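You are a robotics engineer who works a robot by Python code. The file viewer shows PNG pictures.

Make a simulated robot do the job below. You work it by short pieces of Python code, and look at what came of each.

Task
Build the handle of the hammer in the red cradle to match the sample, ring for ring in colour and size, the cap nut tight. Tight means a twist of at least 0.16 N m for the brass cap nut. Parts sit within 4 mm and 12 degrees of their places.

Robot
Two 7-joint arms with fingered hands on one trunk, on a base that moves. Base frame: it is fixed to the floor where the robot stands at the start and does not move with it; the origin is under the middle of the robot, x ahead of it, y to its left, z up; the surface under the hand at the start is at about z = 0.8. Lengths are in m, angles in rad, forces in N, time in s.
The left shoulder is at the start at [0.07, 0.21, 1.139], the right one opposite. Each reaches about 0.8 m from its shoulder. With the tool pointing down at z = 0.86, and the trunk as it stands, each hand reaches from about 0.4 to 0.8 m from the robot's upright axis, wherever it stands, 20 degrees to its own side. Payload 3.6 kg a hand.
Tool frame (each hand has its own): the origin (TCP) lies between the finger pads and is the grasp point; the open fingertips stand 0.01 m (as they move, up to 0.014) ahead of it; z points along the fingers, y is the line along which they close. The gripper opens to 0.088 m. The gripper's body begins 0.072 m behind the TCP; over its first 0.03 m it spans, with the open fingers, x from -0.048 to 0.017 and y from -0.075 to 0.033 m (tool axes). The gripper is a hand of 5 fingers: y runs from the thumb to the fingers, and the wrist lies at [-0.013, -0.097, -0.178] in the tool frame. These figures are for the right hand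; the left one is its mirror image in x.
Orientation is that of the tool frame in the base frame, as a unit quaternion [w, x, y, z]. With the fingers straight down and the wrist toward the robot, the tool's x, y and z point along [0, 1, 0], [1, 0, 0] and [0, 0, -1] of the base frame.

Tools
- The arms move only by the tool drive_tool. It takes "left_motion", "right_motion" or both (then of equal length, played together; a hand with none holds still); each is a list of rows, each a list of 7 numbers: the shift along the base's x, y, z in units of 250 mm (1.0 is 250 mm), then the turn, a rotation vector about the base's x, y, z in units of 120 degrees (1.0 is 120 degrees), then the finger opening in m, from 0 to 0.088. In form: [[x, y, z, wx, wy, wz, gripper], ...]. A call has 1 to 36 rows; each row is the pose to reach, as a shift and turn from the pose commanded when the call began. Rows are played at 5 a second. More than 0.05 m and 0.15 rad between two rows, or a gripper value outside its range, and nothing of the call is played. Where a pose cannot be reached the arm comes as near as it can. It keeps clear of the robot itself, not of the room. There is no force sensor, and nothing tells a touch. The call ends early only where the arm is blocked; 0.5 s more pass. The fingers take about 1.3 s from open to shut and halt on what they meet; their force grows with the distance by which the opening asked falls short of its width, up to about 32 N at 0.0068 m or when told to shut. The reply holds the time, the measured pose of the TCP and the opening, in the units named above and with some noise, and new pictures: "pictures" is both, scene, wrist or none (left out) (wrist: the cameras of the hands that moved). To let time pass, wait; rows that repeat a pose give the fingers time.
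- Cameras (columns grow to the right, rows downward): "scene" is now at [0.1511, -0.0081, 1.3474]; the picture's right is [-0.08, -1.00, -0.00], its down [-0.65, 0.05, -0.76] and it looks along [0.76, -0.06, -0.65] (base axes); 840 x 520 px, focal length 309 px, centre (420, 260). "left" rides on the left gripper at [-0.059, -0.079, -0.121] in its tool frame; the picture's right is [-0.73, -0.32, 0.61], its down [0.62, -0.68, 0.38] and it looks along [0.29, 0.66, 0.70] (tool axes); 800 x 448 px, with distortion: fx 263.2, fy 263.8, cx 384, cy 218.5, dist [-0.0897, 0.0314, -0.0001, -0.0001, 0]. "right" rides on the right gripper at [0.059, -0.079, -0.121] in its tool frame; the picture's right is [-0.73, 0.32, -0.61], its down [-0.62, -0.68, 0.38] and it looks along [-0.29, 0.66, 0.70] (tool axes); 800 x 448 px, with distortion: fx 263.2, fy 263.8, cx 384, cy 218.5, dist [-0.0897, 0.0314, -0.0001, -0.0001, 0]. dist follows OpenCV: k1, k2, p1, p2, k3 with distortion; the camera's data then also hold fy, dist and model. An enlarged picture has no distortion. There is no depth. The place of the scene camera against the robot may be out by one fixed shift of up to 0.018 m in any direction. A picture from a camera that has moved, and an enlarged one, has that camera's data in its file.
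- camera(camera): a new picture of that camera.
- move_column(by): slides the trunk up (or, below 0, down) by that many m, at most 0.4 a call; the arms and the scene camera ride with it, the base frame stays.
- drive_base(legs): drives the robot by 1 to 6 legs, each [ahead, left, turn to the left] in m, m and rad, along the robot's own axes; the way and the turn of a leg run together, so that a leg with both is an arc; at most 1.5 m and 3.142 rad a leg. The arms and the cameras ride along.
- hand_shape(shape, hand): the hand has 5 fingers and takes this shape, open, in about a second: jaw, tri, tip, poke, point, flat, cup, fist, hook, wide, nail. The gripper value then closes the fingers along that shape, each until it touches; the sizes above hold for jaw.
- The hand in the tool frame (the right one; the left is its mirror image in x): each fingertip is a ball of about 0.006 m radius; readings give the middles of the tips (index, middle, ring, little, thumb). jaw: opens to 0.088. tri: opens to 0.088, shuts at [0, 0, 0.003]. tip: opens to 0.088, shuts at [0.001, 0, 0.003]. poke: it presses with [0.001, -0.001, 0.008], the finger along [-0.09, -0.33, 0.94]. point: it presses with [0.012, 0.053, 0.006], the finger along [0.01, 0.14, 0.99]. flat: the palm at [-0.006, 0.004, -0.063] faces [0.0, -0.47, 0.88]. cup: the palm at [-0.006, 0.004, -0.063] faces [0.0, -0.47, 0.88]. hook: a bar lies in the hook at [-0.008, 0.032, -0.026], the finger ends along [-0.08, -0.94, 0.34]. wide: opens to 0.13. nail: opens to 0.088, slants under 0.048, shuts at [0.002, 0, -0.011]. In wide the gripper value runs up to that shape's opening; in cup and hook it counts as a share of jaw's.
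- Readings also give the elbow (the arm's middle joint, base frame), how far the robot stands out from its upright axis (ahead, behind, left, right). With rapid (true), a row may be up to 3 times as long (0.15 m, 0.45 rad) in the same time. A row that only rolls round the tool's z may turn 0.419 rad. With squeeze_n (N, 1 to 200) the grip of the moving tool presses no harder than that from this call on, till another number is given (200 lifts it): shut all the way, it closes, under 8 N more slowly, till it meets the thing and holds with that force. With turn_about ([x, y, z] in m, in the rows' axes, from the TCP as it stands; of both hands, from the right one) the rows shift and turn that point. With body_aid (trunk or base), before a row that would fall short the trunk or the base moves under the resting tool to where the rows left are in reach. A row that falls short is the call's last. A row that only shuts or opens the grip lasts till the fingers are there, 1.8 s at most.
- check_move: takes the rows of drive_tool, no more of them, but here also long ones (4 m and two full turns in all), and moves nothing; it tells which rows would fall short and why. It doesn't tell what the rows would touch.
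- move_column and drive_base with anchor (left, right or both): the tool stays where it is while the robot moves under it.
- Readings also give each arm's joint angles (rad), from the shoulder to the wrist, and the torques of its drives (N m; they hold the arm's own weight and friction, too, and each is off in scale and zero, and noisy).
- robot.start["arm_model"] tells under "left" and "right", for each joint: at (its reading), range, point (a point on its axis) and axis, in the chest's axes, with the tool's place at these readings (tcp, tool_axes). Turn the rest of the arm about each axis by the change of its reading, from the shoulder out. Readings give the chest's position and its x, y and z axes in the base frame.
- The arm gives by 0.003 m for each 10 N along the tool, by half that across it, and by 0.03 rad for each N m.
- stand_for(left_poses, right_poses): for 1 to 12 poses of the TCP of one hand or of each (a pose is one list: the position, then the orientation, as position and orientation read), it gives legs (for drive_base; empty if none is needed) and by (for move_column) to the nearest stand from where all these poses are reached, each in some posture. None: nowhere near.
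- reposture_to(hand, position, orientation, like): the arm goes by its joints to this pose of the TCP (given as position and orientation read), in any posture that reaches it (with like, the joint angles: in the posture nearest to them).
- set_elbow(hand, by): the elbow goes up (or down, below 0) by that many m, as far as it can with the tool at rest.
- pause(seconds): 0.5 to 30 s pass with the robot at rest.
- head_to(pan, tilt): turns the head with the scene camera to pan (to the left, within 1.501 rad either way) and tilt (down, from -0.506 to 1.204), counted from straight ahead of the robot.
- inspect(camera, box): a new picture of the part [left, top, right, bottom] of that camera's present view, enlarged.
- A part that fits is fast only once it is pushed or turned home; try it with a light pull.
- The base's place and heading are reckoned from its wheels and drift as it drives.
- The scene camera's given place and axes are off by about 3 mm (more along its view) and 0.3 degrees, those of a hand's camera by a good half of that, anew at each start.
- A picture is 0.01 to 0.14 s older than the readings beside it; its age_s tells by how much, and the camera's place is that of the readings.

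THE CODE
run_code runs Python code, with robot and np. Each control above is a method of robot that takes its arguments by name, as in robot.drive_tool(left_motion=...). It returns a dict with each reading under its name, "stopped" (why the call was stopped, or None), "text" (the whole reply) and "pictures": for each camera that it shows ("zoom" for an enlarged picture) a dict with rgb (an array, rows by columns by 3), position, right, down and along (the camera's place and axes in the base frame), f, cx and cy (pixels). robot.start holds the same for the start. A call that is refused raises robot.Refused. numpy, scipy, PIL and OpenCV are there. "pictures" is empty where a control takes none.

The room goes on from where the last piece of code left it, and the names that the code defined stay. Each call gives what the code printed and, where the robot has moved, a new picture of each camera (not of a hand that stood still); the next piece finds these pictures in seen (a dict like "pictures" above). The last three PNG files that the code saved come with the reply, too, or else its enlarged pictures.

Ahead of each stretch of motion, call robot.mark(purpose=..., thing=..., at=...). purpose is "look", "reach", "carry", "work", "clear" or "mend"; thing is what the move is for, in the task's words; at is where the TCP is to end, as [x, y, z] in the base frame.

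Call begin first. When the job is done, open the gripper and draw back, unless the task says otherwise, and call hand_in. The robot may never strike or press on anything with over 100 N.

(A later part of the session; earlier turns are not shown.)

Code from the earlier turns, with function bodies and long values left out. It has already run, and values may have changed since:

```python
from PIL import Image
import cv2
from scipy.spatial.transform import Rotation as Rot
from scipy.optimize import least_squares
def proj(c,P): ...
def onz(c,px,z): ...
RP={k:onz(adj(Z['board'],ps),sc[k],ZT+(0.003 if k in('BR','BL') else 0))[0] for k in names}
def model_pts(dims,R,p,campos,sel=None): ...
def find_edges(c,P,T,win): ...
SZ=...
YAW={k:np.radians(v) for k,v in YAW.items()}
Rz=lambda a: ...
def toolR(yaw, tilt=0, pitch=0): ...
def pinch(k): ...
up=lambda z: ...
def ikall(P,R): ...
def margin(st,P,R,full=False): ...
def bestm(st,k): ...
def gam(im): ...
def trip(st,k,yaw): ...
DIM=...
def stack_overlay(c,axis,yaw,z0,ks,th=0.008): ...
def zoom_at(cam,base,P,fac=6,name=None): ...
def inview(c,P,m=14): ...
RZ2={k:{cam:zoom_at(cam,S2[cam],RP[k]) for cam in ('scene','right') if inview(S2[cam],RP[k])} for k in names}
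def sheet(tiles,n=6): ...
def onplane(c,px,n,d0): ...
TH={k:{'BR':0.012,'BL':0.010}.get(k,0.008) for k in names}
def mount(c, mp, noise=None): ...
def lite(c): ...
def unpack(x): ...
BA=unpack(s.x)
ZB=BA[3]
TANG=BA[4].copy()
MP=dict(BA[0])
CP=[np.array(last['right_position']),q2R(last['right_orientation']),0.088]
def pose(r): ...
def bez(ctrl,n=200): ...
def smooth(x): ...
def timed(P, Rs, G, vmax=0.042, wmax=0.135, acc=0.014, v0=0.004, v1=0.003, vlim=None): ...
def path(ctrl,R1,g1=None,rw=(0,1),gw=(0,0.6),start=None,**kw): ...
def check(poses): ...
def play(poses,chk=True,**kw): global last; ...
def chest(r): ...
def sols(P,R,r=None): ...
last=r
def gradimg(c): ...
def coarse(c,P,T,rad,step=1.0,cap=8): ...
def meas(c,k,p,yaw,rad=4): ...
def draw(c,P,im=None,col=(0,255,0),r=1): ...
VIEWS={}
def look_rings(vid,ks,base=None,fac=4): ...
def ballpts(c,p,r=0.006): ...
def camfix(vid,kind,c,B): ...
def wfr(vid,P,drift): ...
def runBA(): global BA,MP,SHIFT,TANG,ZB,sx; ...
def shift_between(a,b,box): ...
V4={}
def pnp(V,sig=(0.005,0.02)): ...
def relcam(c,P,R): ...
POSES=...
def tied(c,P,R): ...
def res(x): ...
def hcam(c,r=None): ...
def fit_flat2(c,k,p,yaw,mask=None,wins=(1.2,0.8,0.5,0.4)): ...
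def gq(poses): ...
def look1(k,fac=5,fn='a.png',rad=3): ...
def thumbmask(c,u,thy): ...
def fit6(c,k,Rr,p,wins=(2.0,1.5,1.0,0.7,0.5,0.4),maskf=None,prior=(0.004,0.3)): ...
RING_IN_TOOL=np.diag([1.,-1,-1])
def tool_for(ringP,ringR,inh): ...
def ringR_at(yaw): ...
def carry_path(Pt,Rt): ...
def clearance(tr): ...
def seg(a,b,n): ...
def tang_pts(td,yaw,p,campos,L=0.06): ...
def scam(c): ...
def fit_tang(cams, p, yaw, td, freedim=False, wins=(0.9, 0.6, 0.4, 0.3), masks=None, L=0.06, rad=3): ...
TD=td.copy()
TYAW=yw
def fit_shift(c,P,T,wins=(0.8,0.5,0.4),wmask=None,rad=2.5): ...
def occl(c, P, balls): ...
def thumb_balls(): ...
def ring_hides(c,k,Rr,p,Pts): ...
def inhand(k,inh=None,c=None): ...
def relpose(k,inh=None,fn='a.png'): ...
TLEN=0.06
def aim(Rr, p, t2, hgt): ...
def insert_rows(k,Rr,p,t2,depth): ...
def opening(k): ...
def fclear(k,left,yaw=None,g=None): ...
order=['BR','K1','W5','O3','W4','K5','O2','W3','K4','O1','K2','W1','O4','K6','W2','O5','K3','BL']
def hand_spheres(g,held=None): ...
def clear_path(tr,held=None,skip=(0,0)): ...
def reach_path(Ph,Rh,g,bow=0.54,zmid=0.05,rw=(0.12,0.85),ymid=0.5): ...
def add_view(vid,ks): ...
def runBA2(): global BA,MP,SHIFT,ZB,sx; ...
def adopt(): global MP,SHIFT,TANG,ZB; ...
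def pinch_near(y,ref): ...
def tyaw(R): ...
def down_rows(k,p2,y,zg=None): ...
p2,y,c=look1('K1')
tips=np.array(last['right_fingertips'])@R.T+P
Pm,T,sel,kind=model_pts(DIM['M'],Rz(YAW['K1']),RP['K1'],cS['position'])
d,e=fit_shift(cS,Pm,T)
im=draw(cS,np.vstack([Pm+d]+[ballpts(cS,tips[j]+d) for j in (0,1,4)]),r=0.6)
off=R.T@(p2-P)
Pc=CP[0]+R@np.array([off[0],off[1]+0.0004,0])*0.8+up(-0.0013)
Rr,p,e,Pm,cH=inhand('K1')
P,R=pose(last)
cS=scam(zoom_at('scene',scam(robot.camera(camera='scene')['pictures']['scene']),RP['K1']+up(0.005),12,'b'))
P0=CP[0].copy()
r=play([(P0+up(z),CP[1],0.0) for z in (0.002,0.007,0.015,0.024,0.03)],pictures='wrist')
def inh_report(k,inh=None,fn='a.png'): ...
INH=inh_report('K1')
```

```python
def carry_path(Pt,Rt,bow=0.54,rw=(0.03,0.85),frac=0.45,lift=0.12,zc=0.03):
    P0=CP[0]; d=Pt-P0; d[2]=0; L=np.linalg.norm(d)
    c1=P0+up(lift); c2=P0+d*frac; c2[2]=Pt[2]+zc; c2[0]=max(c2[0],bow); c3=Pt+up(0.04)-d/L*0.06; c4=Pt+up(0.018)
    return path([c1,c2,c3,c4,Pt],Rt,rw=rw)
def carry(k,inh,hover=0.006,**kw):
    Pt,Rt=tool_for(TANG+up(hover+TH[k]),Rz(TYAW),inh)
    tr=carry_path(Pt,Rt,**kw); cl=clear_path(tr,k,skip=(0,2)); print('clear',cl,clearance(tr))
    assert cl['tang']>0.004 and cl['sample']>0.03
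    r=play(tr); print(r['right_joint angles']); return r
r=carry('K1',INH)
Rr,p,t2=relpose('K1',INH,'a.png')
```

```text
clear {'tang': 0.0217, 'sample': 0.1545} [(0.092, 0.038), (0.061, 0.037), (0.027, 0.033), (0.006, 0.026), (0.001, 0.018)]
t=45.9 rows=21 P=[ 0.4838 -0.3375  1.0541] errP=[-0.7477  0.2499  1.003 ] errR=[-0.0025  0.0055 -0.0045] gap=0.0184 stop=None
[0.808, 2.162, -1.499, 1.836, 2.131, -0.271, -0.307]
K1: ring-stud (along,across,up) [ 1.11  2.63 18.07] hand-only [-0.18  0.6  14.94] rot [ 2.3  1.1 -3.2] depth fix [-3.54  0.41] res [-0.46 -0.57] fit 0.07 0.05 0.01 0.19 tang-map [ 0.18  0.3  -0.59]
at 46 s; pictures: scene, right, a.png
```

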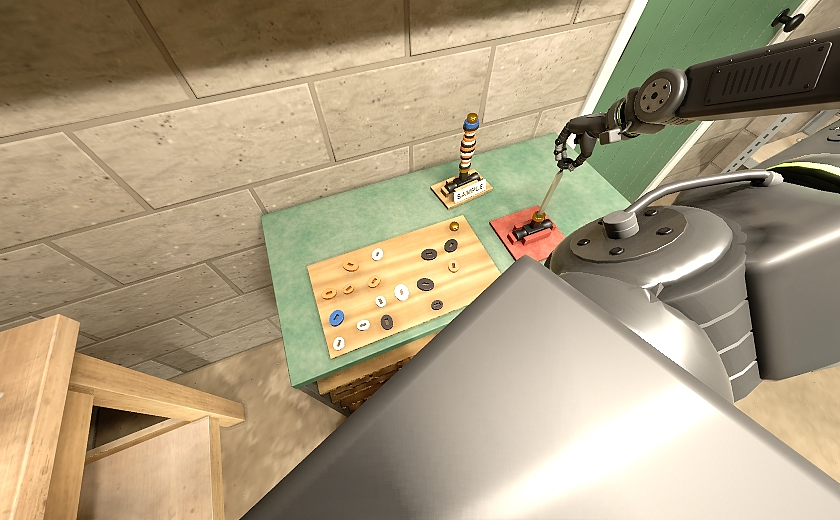

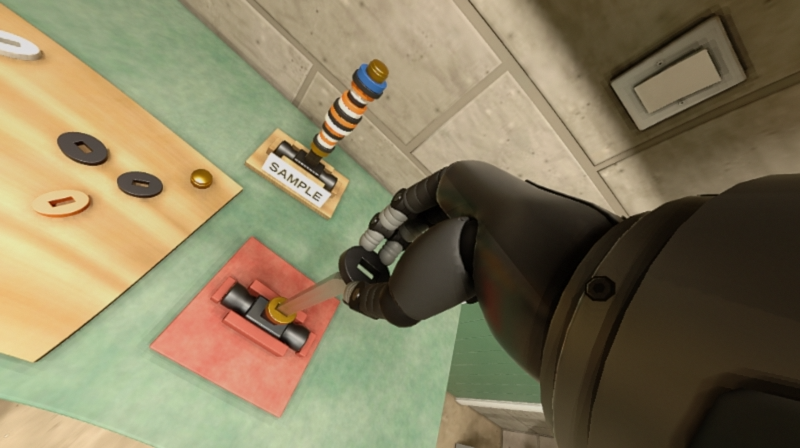

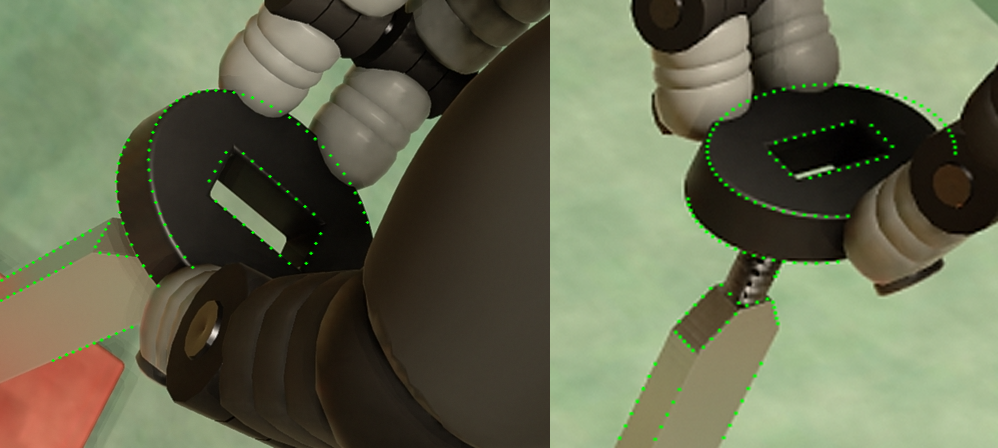

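```python
NE=64
def ring_model(dims,Rr,p,campos,sel=None):
    # dims: a,b,h,slot l,slot w,edge radius. Silhouettes of a ring with rounded edges.
    a,b,h,sl,sw,rb=dims; cl=Rr.T@(campos-p); t=np.linspace(0,2*np.pi,NE,endpoint=False)
    N=np.c_[b*np.cos(t),a*np.sin(t),0*t]; N/=np.linalg.norm(N,axis=1)[:,None]; T=np.c_[-N[:,1],N[:,0],0*t]
    E=np.c_[a*np.cos(t),b*np.sin(t),0*t]; C=E-rb*N
    def sil(C,zs):
        v=cl-C; n=np.cross(T,v); n/=np.linalg.norm(n,axis=1)[:,None]; n*=np.sign(((N+[0,0,zs])*n).sum(1))[:,None]; return C+rb*n
    f=((cl-E)*N).sum(1)/np.linalg.norm((cl-E)[:,:2],axis=1)
    top=sil(C-[0,0,rb],1); bot=sil(C-[0,0,h-rb],-1); rim=C-[0,0,rb]+rb*(N+[0,0,1])*0.707
    # upright silhouettes
    q=np.array([cl[0]/a,cl[1]/b]); a0=np.arctan2(q[1],q[0]); da=np.arccos(1/np.linalg.norm(q)); zs=-np.linspace(0.2,0.8,5)*h
    side=np.vstack([np.c_[np.full(5,a*np.cos(a0+s_*da)),np.full(5,b*np.sin(a0+s_*da)),zs] for s_ in(1,-1)])
    s=np.linspace(-0.8,0.8,9); s2=np.linspace(-0.6,0.6,4)
    SP=np.vstack([np.c_[s*sl,0*s+sw,0*s],np.c_[s*sl,0*s-sw,0*s],np.c_[0*s2+sl,s2*sw,0*s2],np.c_[0*s2-sl,s2*sw,0*s2]])
    P=np.vstack([top,rim,bot,side,SP]); TT=np.vstack([T,T,T,np.tile([0,0,1.],(10,1)),np.tile([1.,0,0],(18,1)),np.tile([0,1.,0],(8,1))])
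    kind=np.r_[np.zeros(NE),np.ones(NE),np.full(NE,2),np.full(10,4),np.full(26,3)].astype(int)
    if sel is None: sel=np.r_[f<-0.05,f>0.15,f>0.1,np.ones(36,bool)]
    return (P@Rr.T+p)[sel],(TT@Rr.T)[sel],sel,kind[sel]
KW=np.array([1,0.45,1,0.5,1])
RD=dict(S=[.014,.011,.008,.008,.004,.0007],M=[.0175,.0135,.008,.008,.004,.0007],L=[.021,.016,.008,.008,.004,.0007],BR=[.016,.0125,.012,.008,.004,.0007],BL=[.019,.015,.010,.008,.004,.0007])
def calib(views):
    for k,c in views:
        d0=np.array(RD[SZ[k]]); p0=RP[k].copy(); ppm=c['f']/((p0-c['position'])@c['along'])/1000
        P,T,sel,kind=ring_model(d0,Rz(YAW[k]),p0,c['position']); D,_=coarse(c,P,T,3*ppm,max(1,ppm/5)); p0=onz(c,proj(c,p0)[0]+D,p0[2])[0]
        x=np.r_[p0[:2],YAW[k],d0]
        for w in (0.9,0.6,0.45,0.4):
            P,T,sel,kind=ring_model(x[3:],Rz(x[2]),np.r_[x[:2],p0[2]],c['position']); e,n,st=find_edges(c,P,T,max(2,w*ppm)); wt=np.sqrt(np.clip(st/20,0,1))*KW[kind]
            s=least_squares(lambda y:np.r_[((proj(c,ring_model(y[3:],Rz(y[2]),np.r_[y[:2],p0[2]],c['position'],sel)[0])-e)*n).sum(1)*wt/ppm,(y[3:]-d0)*100],x,loss='soft_l1',f_scale=0.1,x_scale=1e-3); x=s.x
        print(k,SZ[k],np.round(x[3:]*1000,2),round(np.degrees(x[2]-YAW[k]),1),round(np.median(np.abs(s.fun)),3),round(ppm,1))
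calib([(k,mount(tied(v[0],*POSES['r4']),MP['right'])) for k,v in V4.items()]+[(k,mount(tied(v[0],*POSES['r3']),MP['right'])) for k,v in VIEWS['r3'].items() if k!='BR'])
calib([(k,camfix('s2','scene',RZ2[k]['scene'],BA)) for k in ['K1','O2','O4','O3','W5','K6','BL','K4','O1']])
```

```text
K2 L [20.9  15.92  8.06  7.74  3.54  0.76] 0.4 0.032 5.8
K3 L [20.95 16.03  7.96  7.5   3.67  0.95] 0.3 0.02 5.2
W1 M [17.25 13.37  6.66  7.46  3.38 -0.19] 0.8 0.014 5.4
O1 L [20.91 16.    7.65  7.46  3.53  0.18] 1.0 0.013 6.2
K2 L [21.   16.03  8.39  7.68  3.54  1.  ] 0.7 0.029 5.7
K3 L [20.99 15.98  7.99  7.61  3.65  0.89] 0.3 0.03 5.3
W1 M [17.34 13.38  6.97  7.47  3.47  0.09] 0.9 0.017 5.5
O1 L [21.02 15.97  7.64  7.51  3.53  0.41] 1.0 0.015 6.1
K1 M [17.5  13.45  7.43  7.53  3.66  0.4 ] 0.6 0.005 2.4
O2 M [17.29 13.31  6.96  7.64  3.61 -0.59] 0.1 0.011 2.5
O4 M [17.35 13.34  7.1   7.64  3.62 -0.39] -0.7 0.008 2.5
O3 S [13.76 10.71  7.04  7.6   3.62 -0.72] -0.2 0.004 2.5
W5 S [13.77 10.64  7.08  7.48  3.54 -0.55] 0.5 0.003 2.7
K6 S [14.09 11.18  7.73  7.59  3.52  1.13] 1.1 0.009 2.6
BL BL [18.75 14.73  9.21  7.7   3.63 -0.43] -0.2 0.006 2.7
K4 L [21.   16.07  7.63  7.69  3.46  0.61] 0.2 0.004 2.5
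O1 L [20.75 15.75  7.24  7.66  3.67 -0.36] 0.3 0.005 2.4
at 46 s; pictures: none, as the robot has not moved
```

```python
for v in RD.values(): v[3:5]=[0.0076,0.0036]
def finger_balls():
    P,R=pose(last); t=np.array(last['right_fingertips']); out=[]
    for j in (0,1): out+=[(P+R@(t[j]+np.array([0,0.003,-0.005])*i),0.0078) for i in range(3)]
    return out
def cover(c,Pts,balls,ztop):
    # hidden where the ray passes through a ball above the ring's top
    d=Pts-c['position']; L=np.linalg.norm(d,axis=1); d=d/L[:,None]; m=np.ones(len(Pts))
    for b,rr_ in balls:
        v=b-c['position']; t=d@v; h=np.linalg.norm(v-d*t[:,None],axis=1); tin=t-np.sqrt(np.maximum(rr_**2-h**2,0))
        m*=~((h<rr_)&(tin<L+0.0005))
    return m
def inimg(c,u): return ((u>4).all(1)&(u<np.array(c['rgb'].shape[1::-1])-4).all(1)).astype(float)
def ringmask(c,Pts,hand):
    u=proj(c,Pts); m=cover(c,Pts,finger_balls(),0)*inimg(c,u)
    return m*(thumbmask(c,u,last['right_fingertips'][4][1]) if hand else cover(c,Pts,thumb_balls(),0))
def ppmm(c,p): return c['f']/((p-c['position'])@c['along'])/1000
def axes2(c): return np.array([c['right'],c['down']]).T
def inhand(k,inh=None,c=None):
    P,R=pose(last)
    if c is None: c=hcam(zoom_at('right',hcam(robot.camera(camera='right')['pictures']['right']),P-up(0.006),5))
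    if inh is None: inh=(RING_IN_TOOL,np.array([0,0,0.0102-TH[k]]))
    R0,p0=R@inh[0],P+R@inh[1]; dims=RD[SZ[k]]; ppm=ppmm(c,p0)
    Pm,T,sel,kind=ring_model(dims,R0,p0,c['position']); m=ringmask(c,Pm,True)>0
    D,_=coarse(c,Pm[m],T[m],3*ppm,ppm/5); x=np.r_[axes2(c)@D/ppm/1000,0,0,0]; RR=lambda y:Rot.from_rotvec(y[3:6]).as_matrix()@R0
    for w in (1.5,1.0,0.7,0.5,0.4):
        Pm,T,sel,kind=ring_model(dims,RR(x),p0+x[:3],c['position']); e,n,st=find_edges(c,Pm,T,w*ppm); wt=np.sqrt(np.clip(st/20,0,1))*KW[kind]*ringmask(c,Pm,True)
        s=least_squares(lambda y:np.r_[((proj(c,ring_model(dims,RR(y),p0+y[:3],c['position'],sel)[0])-e)*n).sum(1)*wt/ppm,0.3*y[:3]/0.002,0.3*y[3:]/0.2],x,loss='soft_l1',f_scale=0.1,x_scale=[1e-3]*3+[.05]*3); x=s.x
    return RR(x),p0+x[:3],np.median(np.abs(s.fun[:-6][wt>0.3])),ring_model(dims,RR(x),p0+x[:3],c['position'],sel)[0][wt>0],c
def relpose(k,inh=None,fn='a.png'):
    P,R=pose(last); thy=last['right_fingertips'][4][1]; dims=RD[SZ[k]]
    R0,p0,e0,Pm,cH=inhand(k,inh)
    cS=scam(zoom_at('scene',scam(robot.camera(camera='scene')['pictures']['scene']),TANG+up(0.002),10))
    def tmask(c,Pt_,Rr,p):
        u=proj(c,Pt_); m=ring_hides(c,k,Rr,p,u)*inimg(c,u)
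        return m*(thumbmask(c,u,thy) if c is cH else cover(c,Pt_,thumb_balls(),0))
    dT=[]
    for c in (cH,cS):
        Pt_,Tt=tang_pts(TD,TYAW,TANG,c['position'],TLEN); dT.append(fit_shift(c,Pt_,Tt,wmask=tmask(c,Pt_,R0,p0))[0])
    off=axes2(cS).T@(dT[1]-dT[0])
    Ps,Ts,sel,kind=ring_model(dims,R0,p0+axes2(cS)@off,cS['position']); m=ringmask(cS,Ps,False)>0; pS=ppmm(cS,p0)
    D,_=coarse(cS,Ps[m],Ts[m],3*pS,0.5); dr=(p0-cH['position'])/np.linalg.norm(p0-cH['position']); j=axes2(cS).T@dr
    x=np.r_[dr*(j@D/pS/1000)/(j@j),0,0,0,dT[0],off]; RR=lambda y:Rot.from_rotvec(y[3:6]).as_matrix()@R0
    sh=lambda y,c:axes2(cS)@y[9:11] if c is cS else 0
    for w in (1.4,1.0,0.7,0.5,0.45):
        E=[]
        for c in (cH,cS):
            ppm=ppmm(c,p0); Pm,T,sel,kind=ring_model(dims,RR(x),p0+x[:3]+sh(x,c),c['position']); e,n,st=find_edges(c,Pm,T,max(2,w*ppm)); wt=np.sqrt(np.clip(st/20,0,1))*KW[kind]*ringmask(c,Pm,c is cH)
            Pt_,Tt=tang_pts(TD,TYAW,TANG+x[6:9]+sh(x,c),c['position'],TLEN); e2,n2,st2=find_edges(c,Pt_,Tt,max(2,0.5*ppm)); wt2=np.sqrt(np.clip(st2/15,0,1))*tmask(c,Pt_,RR(x),p0+x[:3]+sh(x,c))
            E.append((c,ppm,sel,e,n,wt,e2,n2,wt2,Pm,Pt_))
        def parts(y):
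            o=[]
            for c,ppm,sel,e,n,wt,e2,n2,wt2,_,_ in E:
                o.append(((proj(c,ring_model(dims,RR(y),p0+y[:3]+sh(y,c),c['position'],sel)[0])-e)*n).sum(1)*wt/ppm)
                o.append(((proj(c,tang_pts(TD,TYAW,TANG+y[6:9]+sh(y,c),c['position'],TLEN)[0])-e2)*n2).sum(1)*wt2/ppm)
            return o
        s=least_squares(lambda y:np.r_[np.concatenate(parts(y)),0.3*y[:3]/0.004,0.3*y[3:6]/0.2,0.3*y[6:9]/0.0007,0.3*y[9:]/0.002],x,loss='soft_l1',f_scale=0.1,x_scale=[1e-3]*3+[.05]*3+[1e-3]*5); x=s.x
    Rr=RR(x); p=p0+x[:3]; t2=TANG+x[6:9]; o=parts(x); ws=[E[0][5],E[0][8],E[1][5],E[1][8]]
    q=[round(float(np.median(np.abs(a[w_>0.3]))),2) for a,w_ in zip(o,ws)]
    rel=Rz(TYAW).T@(p-t2); rot=np.degrees(Rot.from_matrix(Rz(TYAW).T@Rr).as_rotvec())
    print(f"{k}: ring-stud (along,across,up) {np.round(rel*1000,2)} rot {np.round(rot,1)} | in tool {np.round(R.T@(p-P)*1000,1)} moved from hand-only {np.round(x[:3]*1000,1)} {np.round(np.degrees(x[3:6]),1)} fit {q} tang-map {np.round(x[6:9]*1000,1)}")
    if fn:
        ims=[draw(c,np.vstack([Pm[wt>0],Pt_[wt2>0]]),r=1 if c is cH else 0.5) for c,_,_,_,_,wt,_,_,wt2,Pm,Pt_ in E]
        Image.fromarray(np.hstack([ims[0][:,150:700],cv2.resize(ims[1][110:410,270:570],(448,448),interpolation=cv2.INTER_CUBIC)])).save(fn)
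    return Rr,p,t2
Rr,p,t2=relpose('K1',None,'a.png')
```

```text
K1: ring-stud (along,across,up) [ 0.28  2.21 16.93] rot [-0.5 -1.9 -0.7] | in tool [ 0.1 -0.1  1.9] moved from hand-only [-0.5  0.4  0.9] [0.9 0.4 0.8] fit [0.03, 0.04, 0.06, 0.01] tang-map [ 0.1  0.5 -0. ]
at 46 s; pictures: a.png
```

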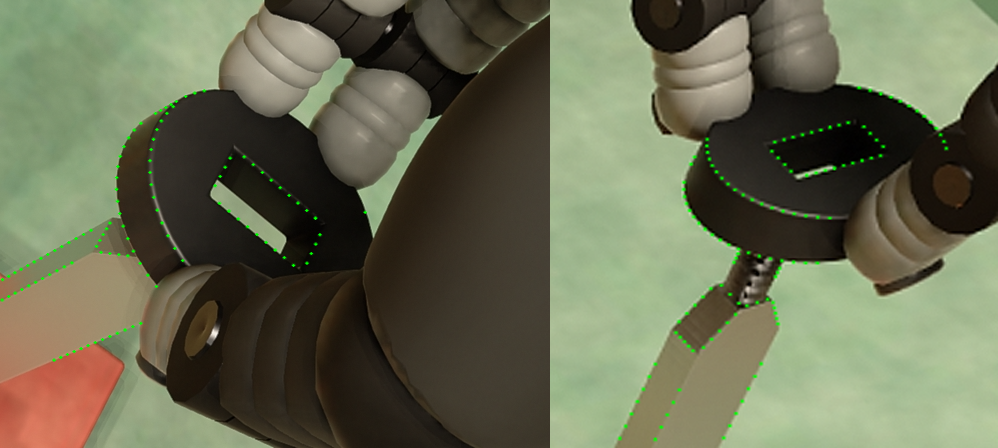

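```python
def rel_inh(Rr,p):
    P,R=pose(last); return (R.T@Rr,R.T@(p-P))
INH=rel_inh(Rr,p)
r=play([aim(Rr,p,t2,TH['K1']+h)+(0.0,) for h in (0.005,0.002)])
Rr,p,t2=relpose('K1',INH,'a.png')
```

```text
t=46.7 rows=2 P=[ 0.4851 -0.3389  1.0472] errP=[-1.5464 -0.3868  1.0355] errR=[0.0009 0.0007 0.0026] gap=0.0183 stop=None
K1: ring-stud (along,across,up) [-1.23  0.25  9.11] rot [ 0.2 -1.   3.4] | in tool [-0.8  0.4  2.5] moved from hand-only [-0.1  0.1  0.2] [ 1.3 -0.   1.5] fit [0.04, 0.08, 0.05, 0.01] tang-map [ 0.2 -0.   0.3]
at 47 s; pictures: scene, right, a.png
```

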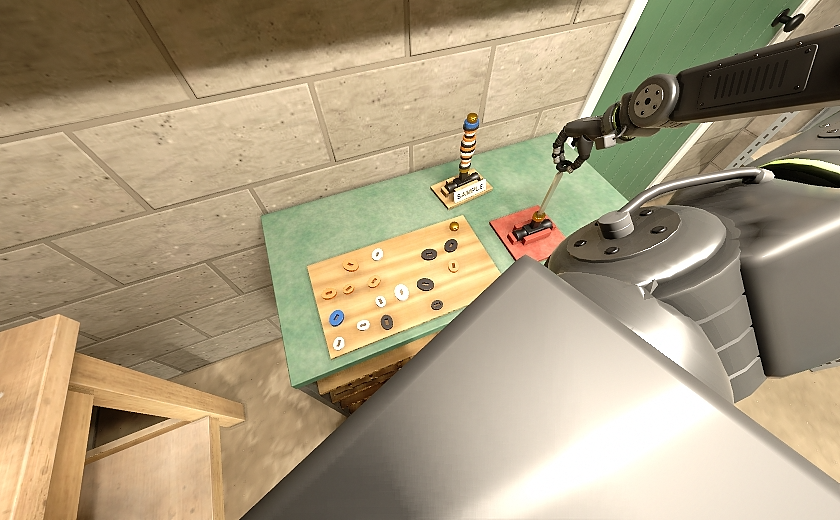

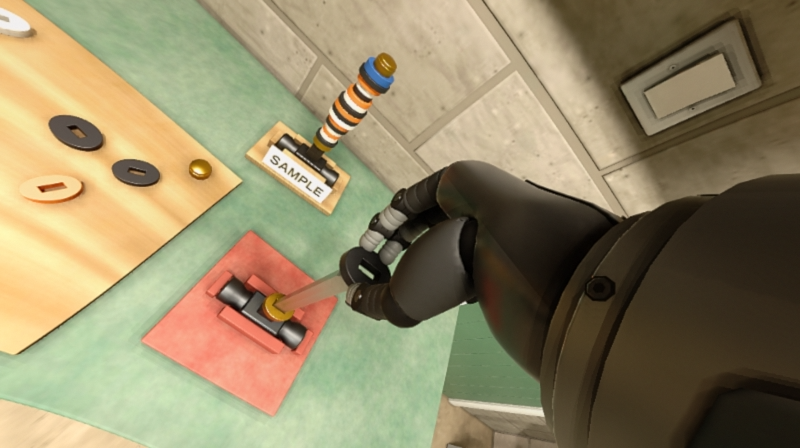

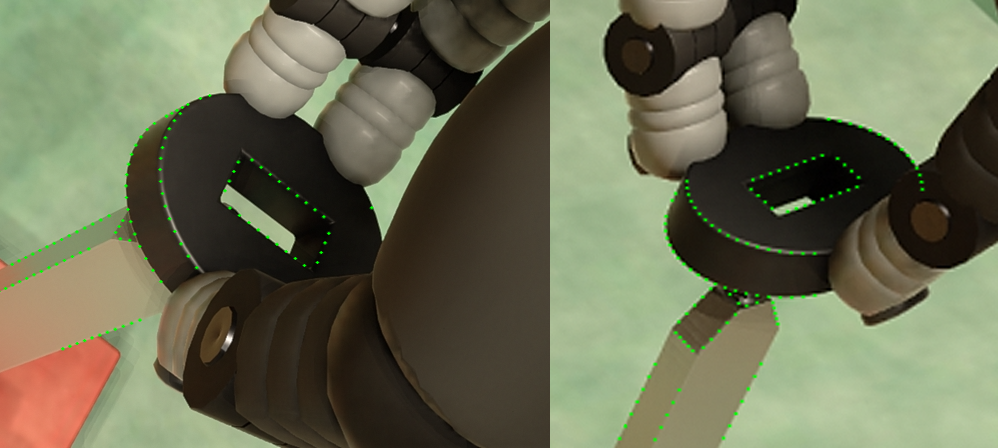

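```python
def insert_rows(k,Rr,p,t2,depth):
    h0=(p-t2)[2]; hs=[min(TH[k]+0.002,h0-0.0015)]
    for st_ in [0.003,0.003,0.004,0.004,0.005,0.005,0.006,0.006,0.006]:
        if hs[-1]-st_>-depth+0.002: hs.append(hs[-1]-st_)
    hs.append(-depth)
    return [aim(Rr,p,t2,h)+(0.0,) for h in hs]
def after_insert(k,inh,fn='a.png'):
    Rr,p,e,Pm,cH=inhand(k,inh); P,R=pose(last)
    print('in hand shift',np.round((R.T@(p-P)-inh[1])*1000,1),np.round(np.degrees(Rot.from_matrix(R.T@Rr@inh[0].T).as_rotvec()),1),'ring-stud',np.round(Rz(TYAW).T@(p-TANG)*1000,1),'torques',last['right_joint torques'])
    cS=scam(zoom_at('scene',scam(robot.camera(camera='scene')['pictures']['scene']),TANG-up(0.01),10))
    Image.fromarray(np.hstack([draw(cH,Pm)[:,150:700],cS['rgb'][36:484,200:640]])).save(fn)
    return Rr,p
INH=rel_inh(Rr,p)
r=play(insert_rows('K1',Rr,p,t2,0.020)); after_insert('K1',INH)
```

```text
t=48.8 rows=8 P=[ 0.4872 -0.3376  1.0168] errP=[-0.057  -0.274  -0.2386] errR=[-0.0003  0.007  -0.0027] gap=0.0184 stop=None
in hand shift [0.  0.2 0.3] [-0.4 -1.   1. ] ring-stud [  0.5  -1.7 -21.2] torques [1.18, 11.86, 3.25, -2.6, 0.06, 0.92, 0.01]
at 49 s; pictures: scene, right, a.png
```

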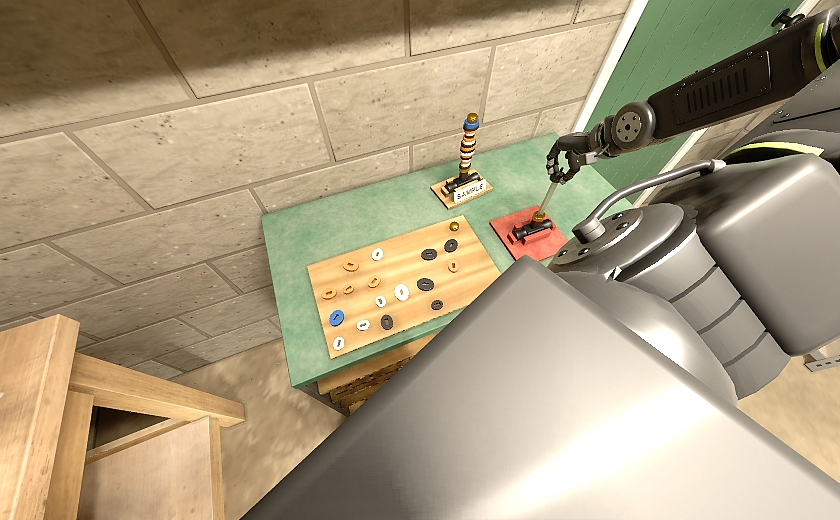

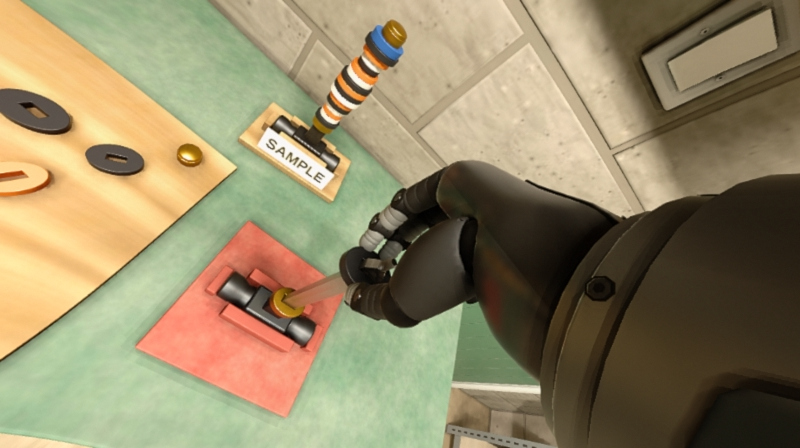

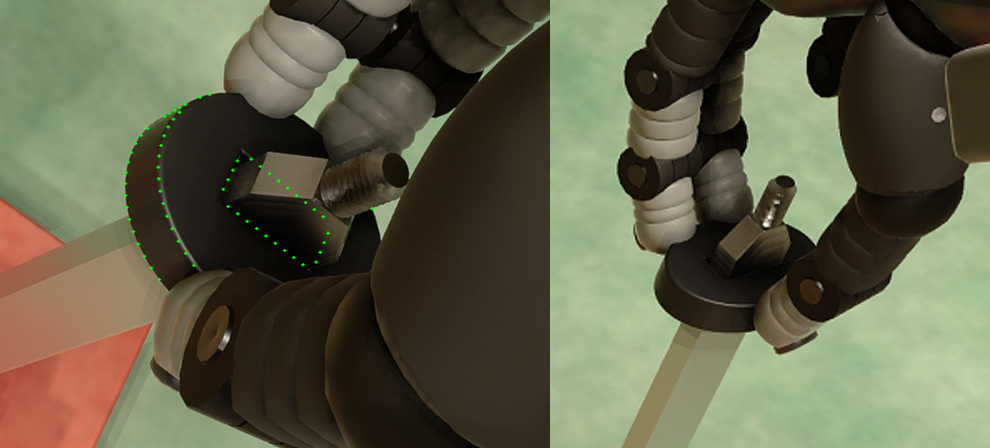

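```python
done=['BR']
def release(k,nxt):
    g=max(opening(nxt),2*RD[SZ[k]][1]+0.011)
    robot.mark(purpose='clear',thing=f'ring {len(done)+1} on the tang',at=[float(x) for x in CP[0]])
    r=play([(CP[0],CP[1],g)],pictures='both'); done.append(k); return r
def stack_pic(fn='b.png'):
    cS=scam(zoom_at('scene',scam(robot.camera(camera='scene')['pictures']['scene']),TANG-up(0.085),6))
    cH=hcam(zoom_at('right',hcam(robot.camera(camera='right')['pictures']['right']),TANG-up(0.075),4))
    Image.fromarray(np.hstack([cH['rgb'][:,100:700],cS['rgb'][36:484,220:620]])).save(fn); return cS,cH
release('K1','W5'); stack_pic()
def plan_reach(k,yaw=None,opts=None):
    Ph=np.r_[RP[k][:2],ZB+0.027]; Rh=toolR(pinch(k) if yaw is None else yaw)
    for o in opts or [dict(),dict(bow=0.6),dict(bow=0.66),dict(bow=0.6,zmid=-0.03),dict(bow=0.66,zmid=-0.06),dict(bow=0.5,ymid=0.3,zmid=-0.05),dict(bow=0.6,ymid=0.3,zmid=-0.1),dict(bow=0.72,ymid=0.6)]:
        tr=reach_path(Ph,Rh,opening(k),**o); cl=clear_path(tr); ok,t=check(tr+[(Ph-up(0.019),Rh,tr[-1][2])])
        print(o,len(tr),cl,t[:150])
        if ok and cl['tang']>0.008 and cl['sample']>0.03: return tr
tr=plan_reach('W5')
```

```text
t=50.4 rows=1 P=[ 0.4869 -0.3372  1.0169] errP=[-0.357   0.126  -0.1386] errR=[-0.0006  0.0042 -0.0027] gap=0.0377 stop=None
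{} 17 {'tang': 0.0119, 'sample': 0.1618} every row is in reach
at 50 s; pictures: scene, right, b.png
```

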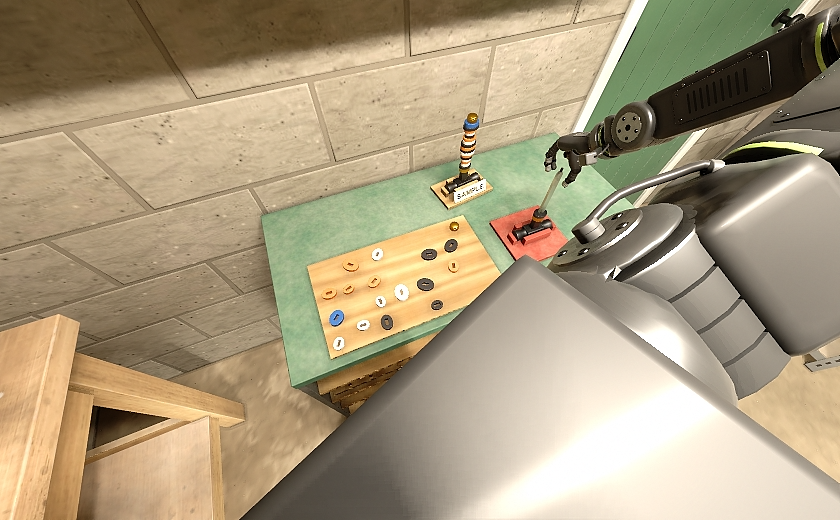

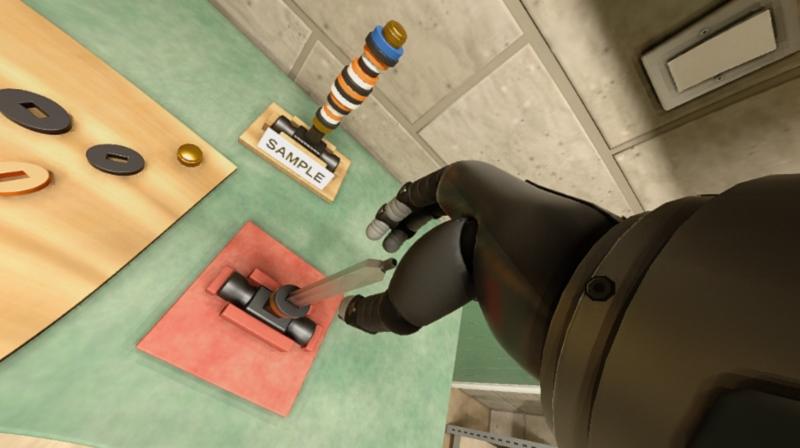

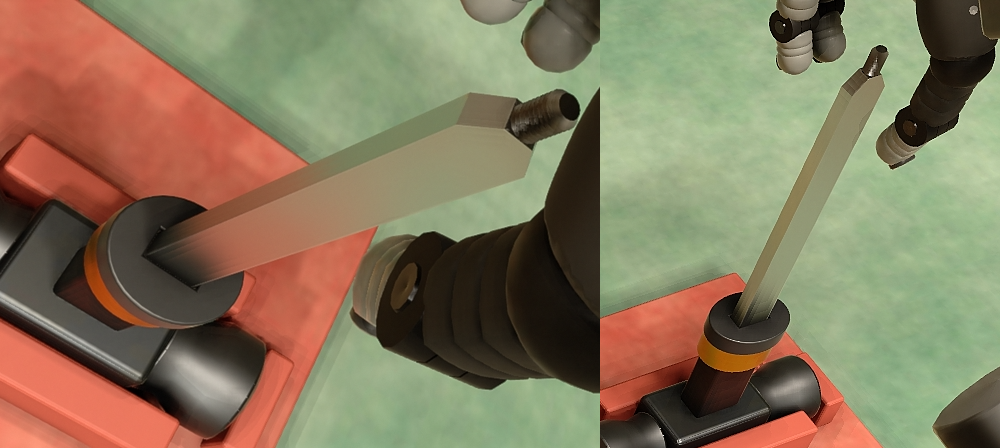

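```python
def gq(poses):
    g0=CP[2]; g1=poses[-1][2]; out=[]; cur=g0
    if abs(g1-g0)<0.0031: return [(P,R,g0) for P,R,g in poses]
    for P,R,g in poses:
        if abs(g-g0)>1e-6 and abs(g-g1)<0.0035: cur=g1
        elif abs(g-cur)>=0.0035: cur=g
        out.append((P,R,cur))
    return out
ZBR=0.8092
def look1(k,fn='a.png',rad=4):
    P,R=pose(last); tips=np.array(last['right_fingertips'])@R.T+P; dims=RD[SZ[k]]; p0=np.r_[RP[k][:2],ZBR+TH[k]]
    c=hcam(zoom_at('right',hcam(robot.camera(camera='right')['pictures']['right']),p0,5)); ppm=ppmm(c,p0)
    Pm,T,sel,kind=ring_model(dims,Rz(YAW[k]),p0,c['position']); m=ringmask(c,Pm,True)>0
    D,sc_=coarse(c,Pm[m],T[m],rad*ppm,max(1,ppm/5)); x=np.r_[onz(c,proj(c,p0)[0]+D,p0[2])[0],YAW[k]]; kw=np.array([1,0.15,1,0.4,1])
    for w in (0.9,0.6,0.45,0.4):
        Pm,T,sel,kind=ring_model(dims,Rz(x[3]),x[:3],c['position']); e,n,st=find_edges(c,Pm,T,w*ppm); wt=np.sqrt(np.clip(st/20,0,1))*kw[kind]*ringmask(c,Pm,True)
        s=least_squares(lambda y:np.r_[((proj(c,ring_model(dims,Rz(y[3]),y[:3],c['position'],sel)[0])-e)*n).sum(1)*wt/ppm,0.1*(y[2]-p0[2])/0.001],x,loss='soft_l1',f_scale=0.1,x_scale=[1e-3]*3+[.05]); x=s.x
    q=np.median(np.abs(s.fun[:-1][wt>0.3])); pz=onz(c,proj(c,x[:3])[0],p0[2])[0]
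    print(k,'seen-map',np.round((pz-RP[k])[:2]*1000,1),'dz by size',round((x[2]-p0[2])*1000,2),'dyaw',round(np.degrees(x[3]-YAW[k]),1),'score',round(float(sc_),1),'fit',round(q,3),'in tool',np.round(R.T@(pz-P)*1000,1))
    if fn: Image.fromarray(draw(c,np.vstack([Pm[wt>0]]+[ballpts(c,tips[j]) for j in (0,1,4)]))).save(fn)
    assert sc_>5 and q<0.09, 'ring not found'
    return pz,x[3],x[2]-p0[2]
NAME={'K':'black','W':'white','O':'orange'}
def what(k): return f"ring {order.index(k)+1}, "+({'BL':'blue end ring'}.get(k) or {'S':'small','M':'medium','L':'large'}[SZ[k]]+' '+NAME[k[0]])
k='W5'; robot.mark(purpose='reach',thing=what(k),at=[float(x) for x in RP[k]])
r=play(gq(tr)); print(r['right_joint angles'],r['right_joint torques'],r['right_fingertips'])
p2,y,dz=look1(k)
ZG=0.8195
r=play(down_rows(k,p2,y)); print(r['right_joint torques'])
p2,y,dz=look1(k,'b.png')
```

```text
t=55.8 rows=17 P=[0.5332 0.1542 0.8347] errP=[ 0.1942 -0.5784 -0.6983] errR=[-0.0012  0.0016  0.0015] gap=0.0377 stop=None
[1.358, 0.379, -2.457, 2.009, 0.407, -1.4, 2.613] [13.8, 0.95, 2.33, 2.14, -0.3, -0.21, -0.06] [[0.007, 0.0248, 0.003], [-0.0067, 0.0252, 0.0033], [-0.0209, -0.0058, -0.0476], [-0.0304, -0.0064, -0.0509], [0.0001, -0.0257, 0.0025]]
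W5 seen-map [-0.9 -0.3] dz by size -0.75 dyaw 0.3 score 7.6 fit 0.022 in tool [-0.1 -1.1 17.5]
t=56.9 rows=4 P=[0.5331 0.1531 0.8203] errP=[ 0.8519 -1.7924  0.1017] errR=[0.0004 0.0028 0.0015] gap=0.0377 stop=None
[12.55, 1.05, 2.26, 2.2, -0.34, -0.22, -0.06]
W5 seen-map [ 0.7 -0.2] dz by size -0.84 dyaw 0.3 score 7.5 fit 0.036 in tool [1.6 0.1 3.1]
at 57 s; pictures: scene, right, a.png, b.png
```

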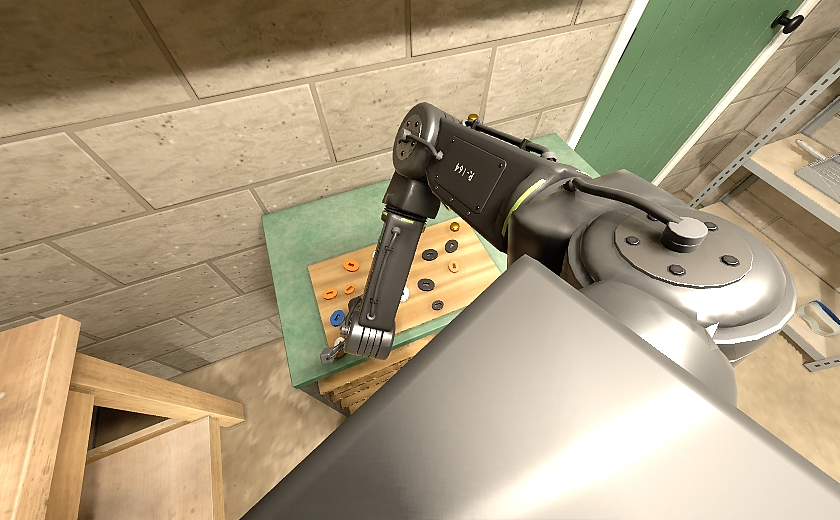

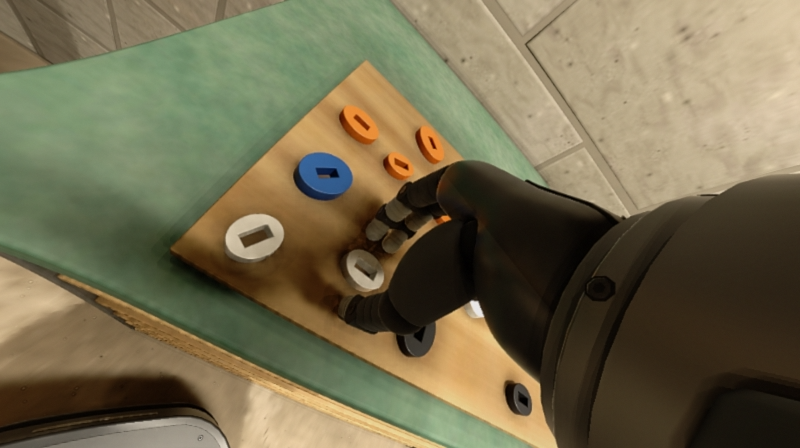

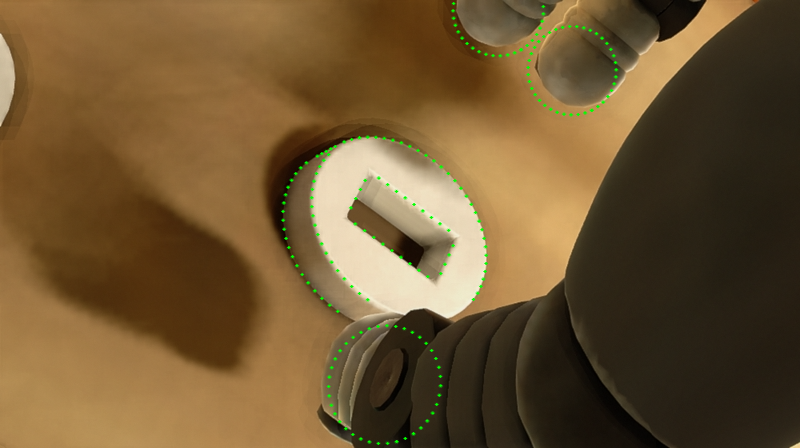

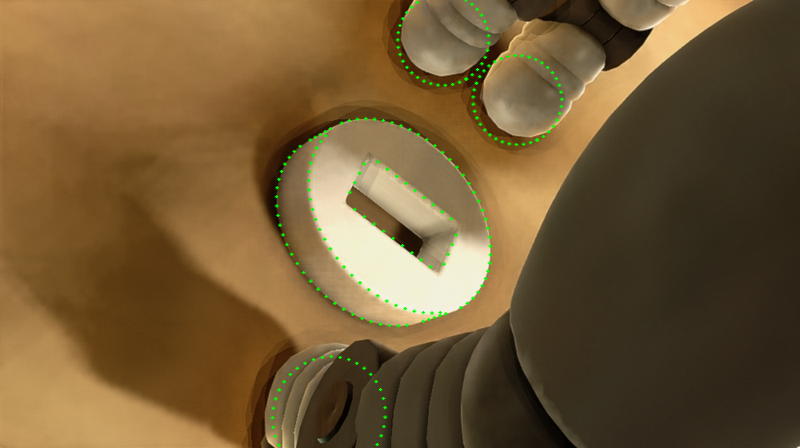

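```python
def grip(k,p2,dz,ztool=None,sq=9):
    P,R=pose(last); off=R.T@(p2-P); ztool=0.0098-TH[k] if ztool is None else ztool
    if TH[k]>0.009: ztool+=0.0008
    d=np.array([off[0]*0.8,(off[1]+0.0003)*0.8,np.clip(off[2]-0.5*np.clip(dz,-0.001,0.001)-ztool,-0.001,0.004)])
    Pc=CP[0]+R@d; print('settle',np.round(d*1000,1))
    tr=([(Pc,CP[1],CP[2])] if np.abs(d).max()>0.0004 else [])
    if not tr: Pc=CP[0].copy()
    r=play(tr+[(Pc,CP[1],0.0)],squeeze_n=sq); print(r['right_joint torques'],r['right_fingertips'])
    return r
def lift(k):
    robot.mark(purpose='carry',thing=what(k),at=[float(x) for x in TANG])
    P0=CP[0].copy(); r=play([(P0+up(z),CP[1],0.0) for z in (0.002,0.007,0.016,0.026)]); print(r['right_fingertips'])
grip(k,p2,dz); INH=inh_report(k,fn='a.png')
lift(k); INH=inh_report(k,fn='b.png')
```

```text
settle [1.3 0.3 1.7]
t=58.8 rows=2 P=[0.5328 0.1545 0.8182] errP=[-0.142  -1.5349 -0.2763] errR=[-0.004   0.002   0.0032] gap=0.016 stop=None
[13.09, 0.53, 2.46, 2.51, -0.29, -0.31, -0.02] [[0.0077, 0.0141, 0.003], [-0.0071, 0.0139, 0.0034], [-0.0206, -0.006, -0.0511], [-0.0308, -0.0072, -0.0566], [0.0002, -0.0141, 0.0021]]
W5 in tool [0.2  1.55 1.69] rot [-0.4 -0.6 -2.4] fit 0.025 gap 0.016
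t=60.2 rows=4 P=[0.5345 0.156  0.8455] errP=[ 1.558  -0.0349  1.0237] errR=[-0.004   0.002   0.0032] gap=0.0148 stop=None
[[0.0074, 0.0135, 0.0046], [-0.0087, 0.0138, 0.0029], [-0.0213, -0.0052, -0.0543], [-0.0294, -0.0055, -0.0579], [0.0003, -0.0147, 0.0029]]
W5 in tool [0.21 0.98 1.55] rot [ 0.9 -0.8  0.5] fit 0.035 gap 0.0148
at 60 s; pictures: scene, right, a.png, b.png
```

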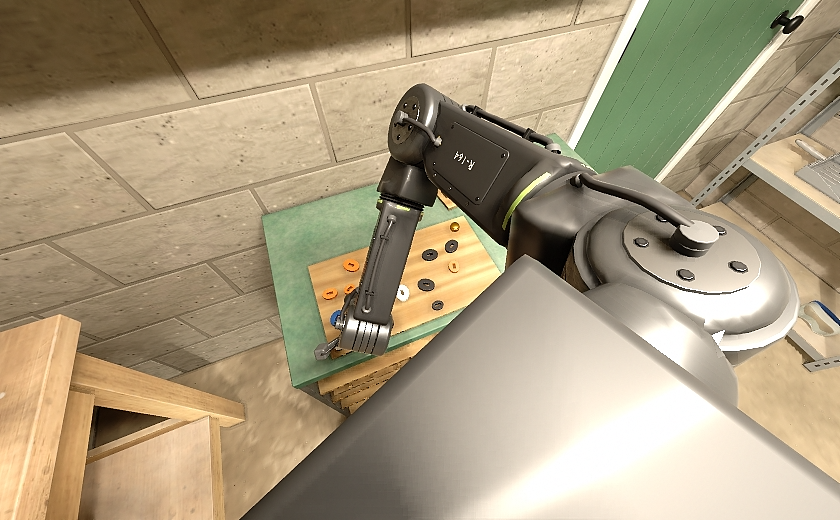

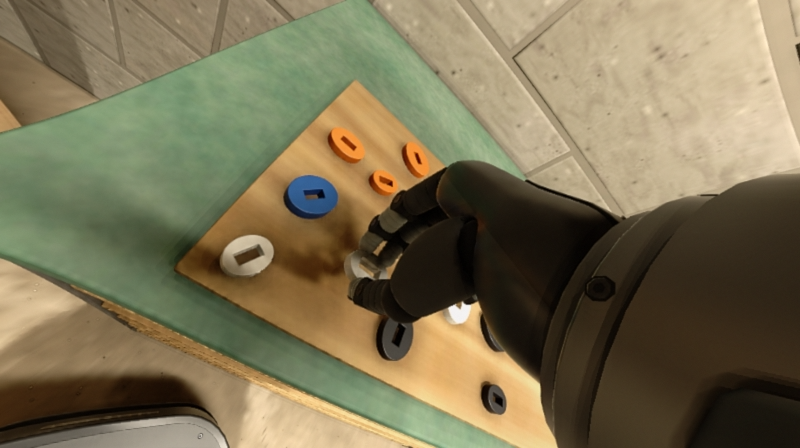

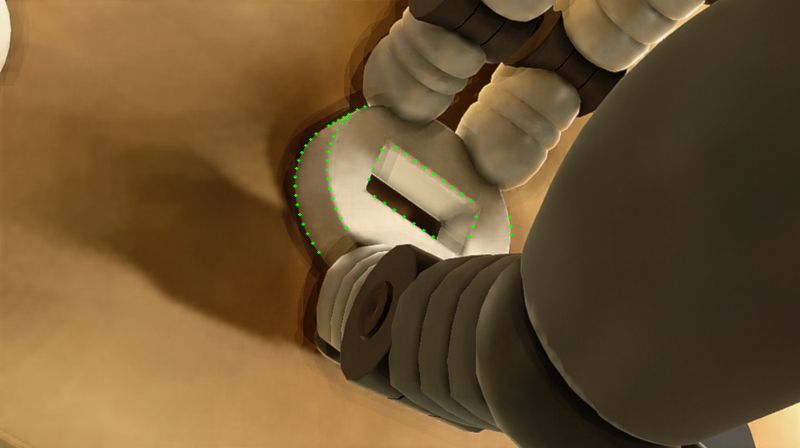

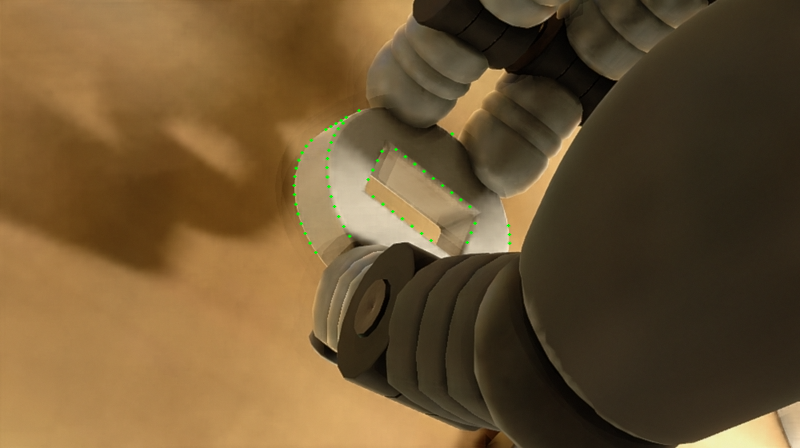

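```python
def shrink(inh):
    rv=Rot.from_matrix(inh[0]@RING_IN_TOOL).as_rotvec(); t=np.radians(2.0)
    rv=np.sign(rv)*np.maximum(np.abs(rv)-t,np.abs(rv)*0.3)
    return (Rot.from_rotvec(rv).as_matrix()@RING_IN_TOOL,inh[1])
def carry(k,inh,hover=0.004,pre=()):
    Pt,Rt=tool_for(TANG+up(hover+TH[k]),Rz(TYAW),shrink(inh))
    for o in [dict(),dict(bow=0.6),dict(bow=0.66),dict(bow=0.6,zc=-0.05),dict(bow=0.66,zc=-0.05,frac=0.3),dict(bow=0.5,frac=0.6,zc=0.0),dict(bow=0.72,frac=0.35,lift=0.08)]:
        keep=list(CP); head=[(CP[0]+up(z),CP[1],0.0) for z in pre]
        if head: CP[0]=head[-1][0]
        tr=head+carry_path(Pt,Rt,**o); CP[:]=keep
        cl=clear_path(tr,k,skip=(0,2)); ok,t=check(tr+[(Pt-up(0.035),Rt,0.0)])
        if ok and cl['tang']>0.004 and cl['sample']>0.03: break
        print(o,cl,t[:150])
    else: raise RuntimeError('no path')
    r=play(tr,chk=False); print(o,cl,r['right_joint angles']); return r
r=carry(k,INH)
Rr,p,t2=relpose(k,INH,'a.png')
```

```text
{} {'tang': 0.02, 'sample': 0.173} right hand would fall short: row 6, 7, 8, 9, 10, 11, 12, 13, 14 (row 6: joint 3, 4 at its end (1 is at the shoulder); short by 0.011 m and 0.0 rad; an
t=64.7 rows=17 P=[ 0.4845 -0.3387  1.0505] errP=[-0.2113 -0.0897  1.6519] errR=[ 0.001   0.0037 -0.0018] gap=0.0153 stop=None
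{'bow': 0.6} {'tang': 0.0201, 'sample': 0.1654} [1.735, 2.208, -1.85, 1.847, 1.424, -0.806, 0.024]
W5: ring-stud (along,across,up) [-1.07  1.33 12.67] rot [-0.7  2.8  1.3] | in tool [-0.2  1.   2.3] moved from hand-only [-0.2  0.1  0.3] [1.6 0.5 1.1] fit [0.05, 0.07, 0.05, 0.01] tang-map [1.3 0.3 0.2]
at 65 s; pictures: scene, right, a.png
```

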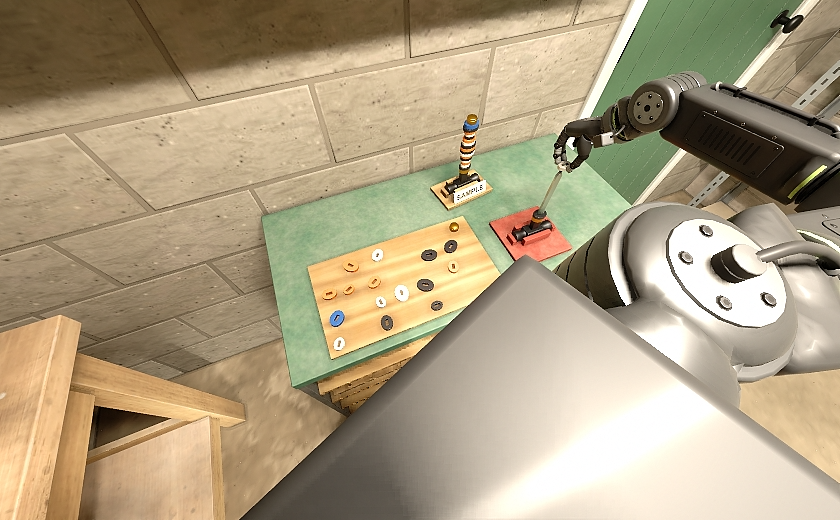

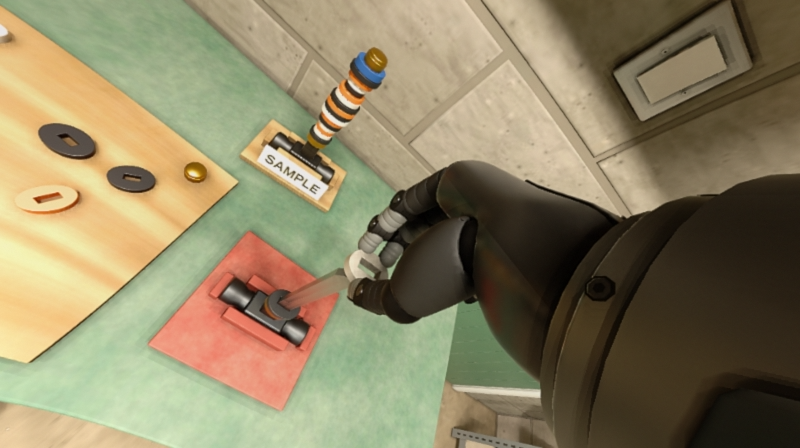

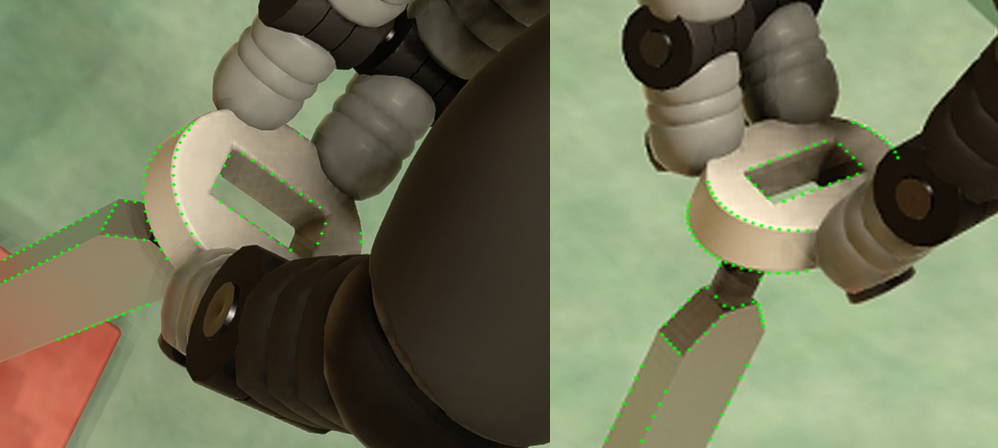

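```python
INH=rel_inh(Rr,p)
r=play(insert_rows(k,Rr,p,t2,0.020)); Rr,p=after_insert(k,INH)
```

```text
t=66.8 rows=8 P=[ 0.4855 -0.3371  1.0169] errP=[-0.7718  0.8943  0.7023] errR=[-0.0013  0.0052  0.001 ] gap=0.0147 stop=None
in hand shift [-0.4  0.4  0.8] [-0.7 -1.5 -0.4] ring-stud [  1.   -0.8 -21.5] torques [-1.21, -2.94, 4.99, 0.92, -0.01, 0.83, 0.0]
at 67 s; pictures: scene, right, a.png
```

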